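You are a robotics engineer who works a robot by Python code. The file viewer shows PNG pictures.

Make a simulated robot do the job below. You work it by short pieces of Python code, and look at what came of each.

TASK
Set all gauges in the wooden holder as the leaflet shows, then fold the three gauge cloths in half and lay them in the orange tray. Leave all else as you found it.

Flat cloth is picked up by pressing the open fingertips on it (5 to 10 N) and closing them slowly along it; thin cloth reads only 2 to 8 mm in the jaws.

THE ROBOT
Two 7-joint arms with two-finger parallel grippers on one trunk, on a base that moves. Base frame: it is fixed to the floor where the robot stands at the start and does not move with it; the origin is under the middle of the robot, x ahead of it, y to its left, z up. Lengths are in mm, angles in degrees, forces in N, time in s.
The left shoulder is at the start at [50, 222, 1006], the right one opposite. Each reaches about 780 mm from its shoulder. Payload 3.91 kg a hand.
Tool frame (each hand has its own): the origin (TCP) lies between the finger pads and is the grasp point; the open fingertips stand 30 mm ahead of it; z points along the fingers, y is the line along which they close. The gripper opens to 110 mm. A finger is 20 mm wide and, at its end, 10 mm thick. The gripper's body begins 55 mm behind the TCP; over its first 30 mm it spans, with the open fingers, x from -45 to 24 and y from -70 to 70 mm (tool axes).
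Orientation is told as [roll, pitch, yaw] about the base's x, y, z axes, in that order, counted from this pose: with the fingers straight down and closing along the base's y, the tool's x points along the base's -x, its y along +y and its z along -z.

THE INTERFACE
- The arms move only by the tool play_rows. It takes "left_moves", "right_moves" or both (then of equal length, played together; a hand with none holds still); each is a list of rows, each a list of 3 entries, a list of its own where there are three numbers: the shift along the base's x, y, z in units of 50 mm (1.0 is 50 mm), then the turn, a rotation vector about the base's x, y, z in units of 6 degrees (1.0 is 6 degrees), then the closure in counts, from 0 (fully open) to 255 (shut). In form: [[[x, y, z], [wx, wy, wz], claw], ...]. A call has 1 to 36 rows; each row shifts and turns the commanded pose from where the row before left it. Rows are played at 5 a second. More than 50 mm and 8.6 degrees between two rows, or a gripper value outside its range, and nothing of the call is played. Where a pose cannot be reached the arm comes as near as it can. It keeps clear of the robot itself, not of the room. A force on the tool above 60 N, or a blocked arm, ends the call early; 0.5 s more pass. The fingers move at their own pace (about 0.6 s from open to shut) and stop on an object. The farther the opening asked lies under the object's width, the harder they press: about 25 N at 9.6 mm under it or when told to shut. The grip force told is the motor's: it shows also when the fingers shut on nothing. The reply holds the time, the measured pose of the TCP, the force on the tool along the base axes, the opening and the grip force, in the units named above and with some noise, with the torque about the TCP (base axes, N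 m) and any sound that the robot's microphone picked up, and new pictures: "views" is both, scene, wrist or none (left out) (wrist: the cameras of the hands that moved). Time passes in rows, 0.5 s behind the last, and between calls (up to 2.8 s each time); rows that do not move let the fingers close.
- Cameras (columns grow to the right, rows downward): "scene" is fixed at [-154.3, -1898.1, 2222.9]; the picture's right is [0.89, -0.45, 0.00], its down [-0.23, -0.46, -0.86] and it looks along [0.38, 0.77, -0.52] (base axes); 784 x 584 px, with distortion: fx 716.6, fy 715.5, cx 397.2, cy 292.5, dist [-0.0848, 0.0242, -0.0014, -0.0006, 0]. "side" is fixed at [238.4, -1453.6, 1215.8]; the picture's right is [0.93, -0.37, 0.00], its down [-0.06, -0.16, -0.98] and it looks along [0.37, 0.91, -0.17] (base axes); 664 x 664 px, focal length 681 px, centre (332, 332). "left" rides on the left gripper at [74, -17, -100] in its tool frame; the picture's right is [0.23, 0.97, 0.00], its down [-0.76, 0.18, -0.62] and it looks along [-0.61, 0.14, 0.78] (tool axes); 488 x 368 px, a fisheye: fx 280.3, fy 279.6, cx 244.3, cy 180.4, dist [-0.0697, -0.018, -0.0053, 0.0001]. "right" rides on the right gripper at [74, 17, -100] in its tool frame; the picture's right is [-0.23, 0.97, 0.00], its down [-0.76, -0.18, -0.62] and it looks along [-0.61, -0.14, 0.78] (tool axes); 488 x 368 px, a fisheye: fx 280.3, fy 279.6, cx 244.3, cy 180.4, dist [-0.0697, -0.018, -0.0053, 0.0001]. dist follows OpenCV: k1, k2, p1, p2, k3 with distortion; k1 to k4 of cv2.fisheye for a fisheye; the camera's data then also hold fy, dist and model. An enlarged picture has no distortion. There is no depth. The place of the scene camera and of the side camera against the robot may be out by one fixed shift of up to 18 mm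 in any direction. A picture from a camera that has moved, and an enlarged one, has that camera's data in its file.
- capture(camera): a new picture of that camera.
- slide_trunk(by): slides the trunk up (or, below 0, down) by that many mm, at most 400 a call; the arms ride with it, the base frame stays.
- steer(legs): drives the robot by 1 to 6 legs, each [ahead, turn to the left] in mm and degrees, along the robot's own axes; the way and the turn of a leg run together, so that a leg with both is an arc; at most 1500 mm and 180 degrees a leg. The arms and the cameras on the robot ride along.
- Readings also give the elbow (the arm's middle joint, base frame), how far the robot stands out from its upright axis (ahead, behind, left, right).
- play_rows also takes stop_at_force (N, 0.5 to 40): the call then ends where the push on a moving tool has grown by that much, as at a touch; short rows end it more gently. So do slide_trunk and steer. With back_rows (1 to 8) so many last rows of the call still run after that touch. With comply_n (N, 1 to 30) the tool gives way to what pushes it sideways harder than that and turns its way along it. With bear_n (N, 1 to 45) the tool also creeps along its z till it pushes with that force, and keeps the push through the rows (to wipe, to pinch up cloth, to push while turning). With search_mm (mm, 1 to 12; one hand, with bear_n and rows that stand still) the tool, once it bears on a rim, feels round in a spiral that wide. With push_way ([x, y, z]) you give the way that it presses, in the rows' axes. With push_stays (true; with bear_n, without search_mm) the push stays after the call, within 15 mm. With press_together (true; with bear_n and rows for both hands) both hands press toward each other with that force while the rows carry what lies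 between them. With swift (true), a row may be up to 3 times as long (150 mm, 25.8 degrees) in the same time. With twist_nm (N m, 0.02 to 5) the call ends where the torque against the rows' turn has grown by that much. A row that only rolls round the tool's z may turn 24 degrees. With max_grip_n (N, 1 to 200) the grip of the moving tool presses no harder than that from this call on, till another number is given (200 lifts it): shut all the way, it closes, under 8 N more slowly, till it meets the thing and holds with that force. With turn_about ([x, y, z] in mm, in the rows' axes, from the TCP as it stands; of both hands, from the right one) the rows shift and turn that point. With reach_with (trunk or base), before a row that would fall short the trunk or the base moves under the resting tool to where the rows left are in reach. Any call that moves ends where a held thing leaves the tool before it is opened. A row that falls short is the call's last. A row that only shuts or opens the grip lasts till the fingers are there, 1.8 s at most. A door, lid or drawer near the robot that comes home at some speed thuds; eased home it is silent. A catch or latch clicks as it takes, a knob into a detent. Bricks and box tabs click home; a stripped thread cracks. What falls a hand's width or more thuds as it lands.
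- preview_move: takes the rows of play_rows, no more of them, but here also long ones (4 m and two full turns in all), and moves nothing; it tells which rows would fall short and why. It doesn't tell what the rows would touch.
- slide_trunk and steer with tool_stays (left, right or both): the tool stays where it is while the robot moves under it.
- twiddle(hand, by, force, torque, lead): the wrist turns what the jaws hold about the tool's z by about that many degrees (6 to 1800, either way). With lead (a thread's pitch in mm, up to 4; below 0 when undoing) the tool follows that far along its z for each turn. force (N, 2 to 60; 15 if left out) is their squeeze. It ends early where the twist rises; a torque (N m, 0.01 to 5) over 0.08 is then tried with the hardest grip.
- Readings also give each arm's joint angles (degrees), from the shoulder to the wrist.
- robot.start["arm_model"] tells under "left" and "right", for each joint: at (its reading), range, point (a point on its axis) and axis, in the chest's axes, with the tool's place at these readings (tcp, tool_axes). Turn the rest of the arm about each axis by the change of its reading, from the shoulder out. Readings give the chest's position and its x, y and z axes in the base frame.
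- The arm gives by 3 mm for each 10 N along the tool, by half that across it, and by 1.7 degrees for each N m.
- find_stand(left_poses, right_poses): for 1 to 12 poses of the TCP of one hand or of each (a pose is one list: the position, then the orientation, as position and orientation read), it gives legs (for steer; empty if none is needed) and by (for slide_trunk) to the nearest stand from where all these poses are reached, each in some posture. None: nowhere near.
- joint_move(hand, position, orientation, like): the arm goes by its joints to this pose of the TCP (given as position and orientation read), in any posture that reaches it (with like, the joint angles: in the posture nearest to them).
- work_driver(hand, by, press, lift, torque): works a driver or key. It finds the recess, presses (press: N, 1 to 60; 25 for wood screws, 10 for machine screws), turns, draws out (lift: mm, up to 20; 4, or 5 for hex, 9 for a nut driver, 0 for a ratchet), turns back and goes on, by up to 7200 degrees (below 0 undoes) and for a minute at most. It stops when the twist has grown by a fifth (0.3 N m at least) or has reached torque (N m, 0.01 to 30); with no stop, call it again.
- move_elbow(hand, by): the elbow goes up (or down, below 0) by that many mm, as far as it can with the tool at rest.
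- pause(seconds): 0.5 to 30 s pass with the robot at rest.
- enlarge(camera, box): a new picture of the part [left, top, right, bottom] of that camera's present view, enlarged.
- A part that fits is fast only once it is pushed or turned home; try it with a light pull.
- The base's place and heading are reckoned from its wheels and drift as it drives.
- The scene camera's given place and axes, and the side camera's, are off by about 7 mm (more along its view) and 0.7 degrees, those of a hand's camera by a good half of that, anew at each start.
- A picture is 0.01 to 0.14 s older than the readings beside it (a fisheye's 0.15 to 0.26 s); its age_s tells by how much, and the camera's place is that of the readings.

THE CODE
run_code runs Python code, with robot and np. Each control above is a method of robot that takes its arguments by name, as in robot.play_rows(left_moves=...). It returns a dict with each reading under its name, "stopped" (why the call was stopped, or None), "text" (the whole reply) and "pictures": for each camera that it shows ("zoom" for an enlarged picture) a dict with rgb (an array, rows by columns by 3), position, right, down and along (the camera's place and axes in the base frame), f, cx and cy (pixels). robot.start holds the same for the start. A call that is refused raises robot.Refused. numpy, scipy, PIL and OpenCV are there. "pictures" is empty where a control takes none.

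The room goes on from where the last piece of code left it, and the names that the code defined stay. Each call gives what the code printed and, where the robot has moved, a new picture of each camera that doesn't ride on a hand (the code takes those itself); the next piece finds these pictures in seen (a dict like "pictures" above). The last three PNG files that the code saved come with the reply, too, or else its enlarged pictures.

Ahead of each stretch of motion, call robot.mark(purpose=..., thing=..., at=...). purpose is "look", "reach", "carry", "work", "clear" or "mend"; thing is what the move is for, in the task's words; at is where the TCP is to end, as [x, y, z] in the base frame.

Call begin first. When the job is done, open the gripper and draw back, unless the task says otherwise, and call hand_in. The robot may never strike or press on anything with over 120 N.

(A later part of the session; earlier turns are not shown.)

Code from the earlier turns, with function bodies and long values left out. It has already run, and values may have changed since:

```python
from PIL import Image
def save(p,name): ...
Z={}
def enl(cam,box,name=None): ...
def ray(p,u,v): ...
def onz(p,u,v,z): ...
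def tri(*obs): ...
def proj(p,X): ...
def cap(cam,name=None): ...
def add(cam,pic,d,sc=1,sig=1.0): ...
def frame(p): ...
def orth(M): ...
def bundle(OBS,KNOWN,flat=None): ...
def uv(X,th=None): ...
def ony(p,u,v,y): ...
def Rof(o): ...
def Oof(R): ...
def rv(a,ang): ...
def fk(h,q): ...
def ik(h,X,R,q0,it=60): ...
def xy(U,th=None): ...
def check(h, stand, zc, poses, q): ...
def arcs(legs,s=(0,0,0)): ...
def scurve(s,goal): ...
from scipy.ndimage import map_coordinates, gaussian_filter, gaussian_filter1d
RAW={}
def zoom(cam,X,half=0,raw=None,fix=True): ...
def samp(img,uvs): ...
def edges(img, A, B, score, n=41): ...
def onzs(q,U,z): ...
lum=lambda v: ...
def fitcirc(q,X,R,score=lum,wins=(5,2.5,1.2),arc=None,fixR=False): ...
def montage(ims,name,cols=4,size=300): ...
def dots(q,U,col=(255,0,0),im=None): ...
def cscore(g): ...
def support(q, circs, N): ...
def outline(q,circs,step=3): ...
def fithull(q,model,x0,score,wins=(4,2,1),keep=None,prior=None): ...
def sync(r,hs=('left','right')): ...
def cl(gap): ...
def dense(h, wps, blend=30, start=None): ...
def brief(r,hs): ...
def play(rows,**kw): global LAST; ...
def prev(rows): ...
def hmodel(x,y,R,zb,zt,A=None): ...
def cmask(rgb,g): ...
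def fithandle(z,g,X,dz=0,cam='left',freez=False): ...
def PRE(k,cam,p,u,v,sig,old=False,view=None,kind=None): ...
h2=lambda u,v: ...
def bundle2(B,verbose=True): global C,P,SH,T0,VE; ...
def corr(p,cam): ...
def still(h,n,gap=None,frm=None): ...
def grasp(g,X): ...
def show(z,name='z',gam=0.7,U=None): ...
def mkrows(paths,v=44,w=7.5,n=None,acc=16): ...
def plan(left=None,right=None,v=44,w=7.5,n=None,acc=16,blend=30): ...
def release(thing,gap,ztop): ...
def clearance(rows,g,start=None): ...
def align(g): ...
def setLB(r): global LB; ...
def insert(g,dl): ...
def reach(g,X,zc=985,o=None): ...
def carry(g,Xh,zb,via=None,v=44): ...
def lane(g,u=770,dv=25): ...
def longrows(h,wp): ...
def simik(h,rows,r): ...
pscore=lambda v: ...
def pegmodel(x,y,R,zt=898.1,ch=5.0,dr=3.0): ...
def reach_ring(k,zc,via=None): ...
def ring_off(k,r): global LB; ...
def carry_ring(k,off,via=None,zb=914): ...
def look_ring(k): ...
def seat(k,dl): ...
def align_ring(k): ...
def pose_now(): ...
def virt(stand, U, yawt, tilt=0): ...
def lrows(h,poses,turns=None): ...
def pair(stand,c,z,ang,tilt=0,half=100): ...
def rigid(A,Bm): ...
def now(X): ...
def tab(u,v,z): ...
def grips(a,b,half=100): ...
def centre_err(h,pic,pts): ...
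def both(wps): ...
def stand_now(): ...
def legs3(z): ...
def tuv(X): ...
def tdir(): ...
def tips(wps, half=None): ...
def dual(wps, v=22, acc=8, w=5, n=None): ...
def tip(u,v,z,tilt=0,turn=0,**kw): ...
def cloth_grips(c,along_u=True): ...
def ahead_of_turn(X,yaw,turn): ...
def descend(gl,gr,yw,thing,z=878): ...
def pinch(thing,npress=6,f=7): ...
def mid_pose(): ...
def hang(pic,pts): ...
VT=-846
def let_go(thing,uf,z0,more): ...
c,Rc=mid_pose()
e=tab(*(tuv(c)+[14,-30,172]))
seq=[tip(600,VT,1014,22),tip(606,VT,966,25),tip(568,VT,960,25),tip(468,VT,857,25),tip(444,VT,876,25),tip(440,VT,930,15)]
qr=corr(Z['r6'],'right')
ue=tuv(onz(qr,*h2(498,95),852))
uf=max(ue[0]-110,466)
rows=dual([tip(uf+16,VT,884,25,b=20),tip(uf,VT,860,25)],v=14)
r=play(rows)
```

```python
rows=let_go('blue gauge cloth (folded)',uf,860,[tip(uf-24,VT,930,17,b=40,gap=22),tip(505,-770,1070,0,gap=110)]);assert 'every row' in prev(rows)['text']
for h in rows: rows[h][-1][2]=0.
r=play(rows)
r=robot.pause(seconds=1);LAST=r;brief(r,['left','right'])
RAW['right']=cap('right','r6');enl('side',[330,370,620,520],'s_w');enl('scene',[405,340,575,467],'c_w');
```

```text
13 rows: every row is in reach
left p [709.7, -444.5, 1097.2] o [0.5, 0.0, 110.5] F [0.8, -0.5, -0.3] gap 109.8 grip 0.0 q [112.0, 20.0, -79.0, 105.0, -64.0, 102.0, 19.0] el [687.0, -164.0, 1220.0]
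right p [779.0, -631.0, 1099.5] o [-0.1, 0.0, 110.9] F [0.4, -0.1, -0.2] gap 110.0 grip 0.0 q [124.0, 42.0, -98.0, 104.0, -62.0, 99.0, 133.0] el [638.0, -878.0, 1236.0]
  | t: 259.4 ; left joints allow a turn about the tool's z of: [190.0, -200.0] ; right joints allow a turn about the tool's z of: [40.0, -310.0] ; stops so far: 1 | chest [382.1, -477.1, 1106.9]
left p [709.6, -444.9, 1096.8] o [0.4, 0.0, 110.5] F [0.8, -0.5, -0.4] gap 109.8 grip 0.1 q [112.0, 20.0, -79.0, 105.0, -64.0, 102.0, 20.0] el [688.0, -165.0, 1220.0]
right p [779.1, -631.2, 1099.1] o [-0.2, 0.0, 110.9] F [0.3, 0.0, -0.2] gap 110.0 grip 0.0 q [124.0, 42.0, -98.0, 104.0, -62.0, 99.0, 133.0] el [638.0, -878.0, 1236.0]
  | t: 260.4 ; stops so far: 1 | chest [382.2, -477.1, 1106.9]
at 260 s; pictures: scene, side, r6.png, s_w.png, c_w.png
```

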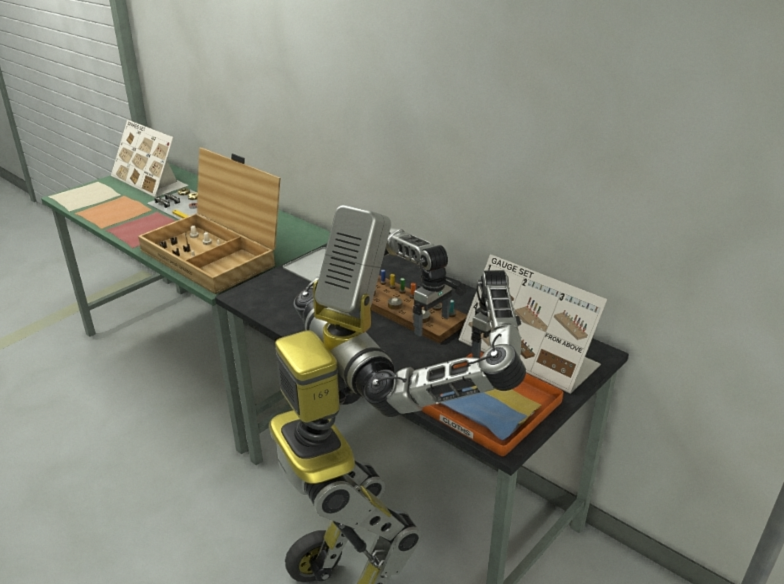

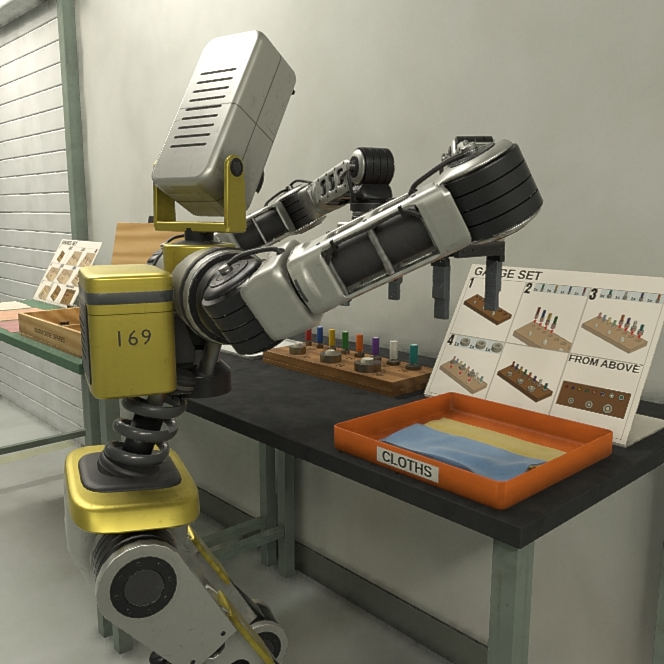

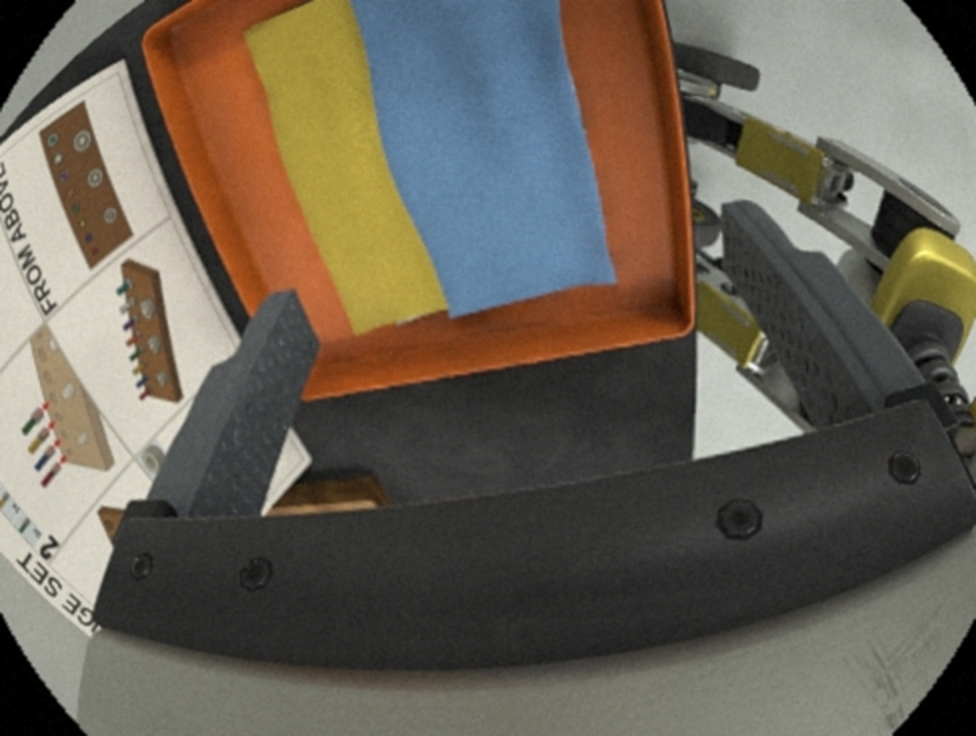

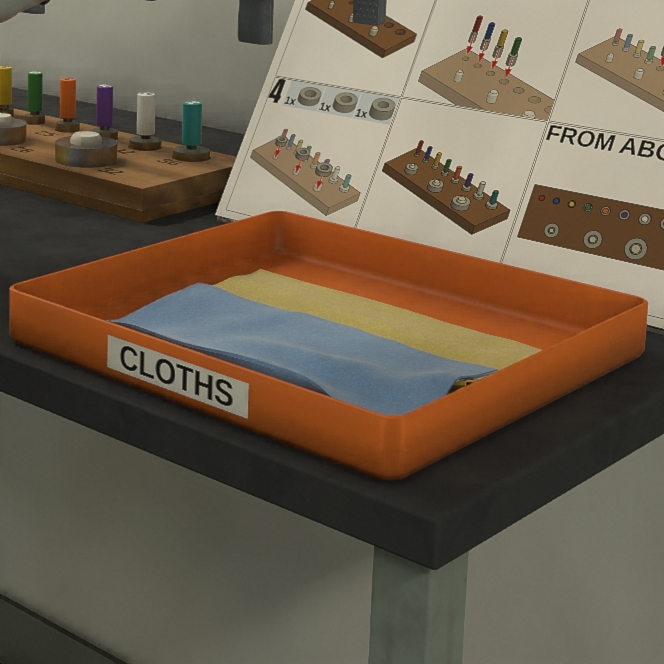

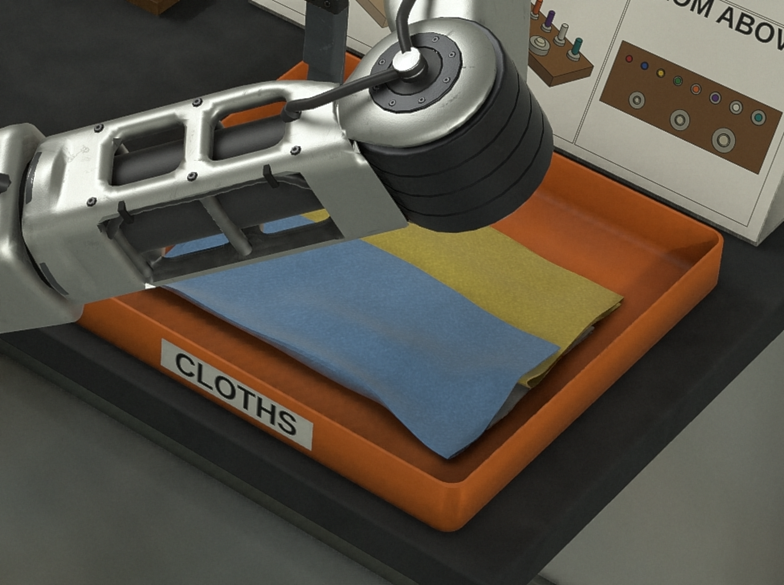

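```python
qc=corr(Z['c_w'],'scene');qr=corr(Z['r6'],'right')
print('blue right end',uv(onz(qc,447,459,846)),uv(onz(qc,559,349,853)),'left end',tuv(onz(qr,*h2(615,283),850)),tuv(onz(qr,*h2(451,317),853)))
print('yellow free corners',uv(onz(qc,623,298,847)),tuv(onz(qr,*h2(356,335),847)))
enl('side',[255,305,445,410],'s_hold2');show(enl('right',[90,0,350,200]),'z')
a=robot.start['pictures']['scene']['rgb'].astype(int);b=cap('scene')['rgb'].astype(int)
Image.fromarray(np.clip(np.abs(gaussian_filter(a,(1,1,0))-gaussian_filter(b,(1,1,0)))*4,0,255).astype(np.uint8)).save('diff.png')
```

```text
blue right end [ 455.62 -970.54  846.  ] [ 577.35 -970.59  853.  ] left end [ 454.55 -722.45  850.  ] [ 575.82 -720.45  853.  ]
yellow free corners [ 652.18 -971.16  847.  ] [ 654.08 -717.24  847.  ]
at 260 s; pictures: s_hold2.png, z.png, diff.png
```

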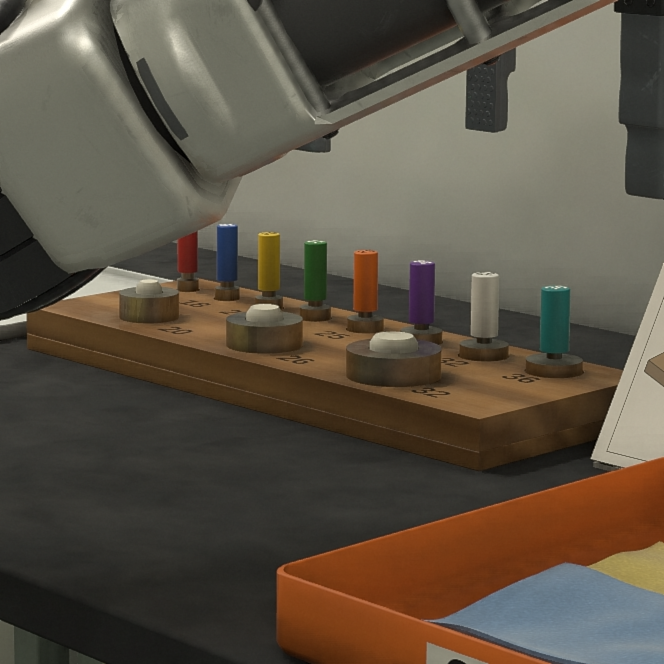

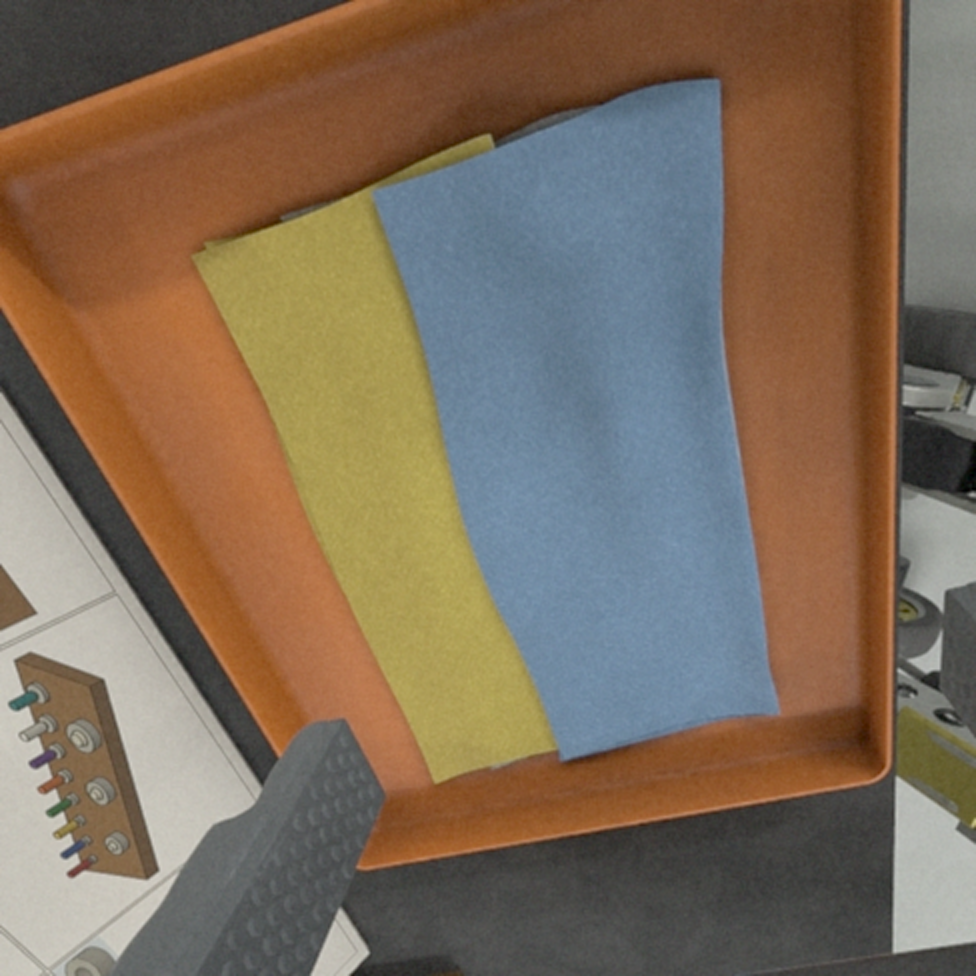

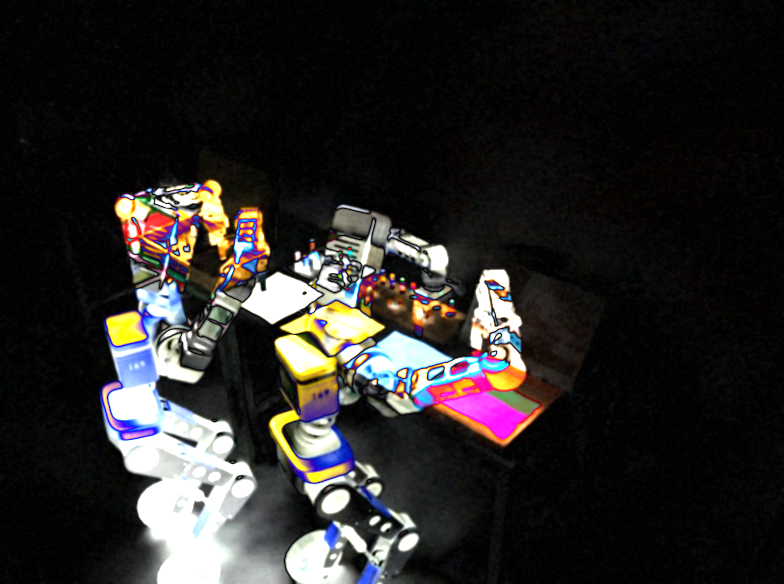

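Request:
hand_in()

```text
Handed in.
```

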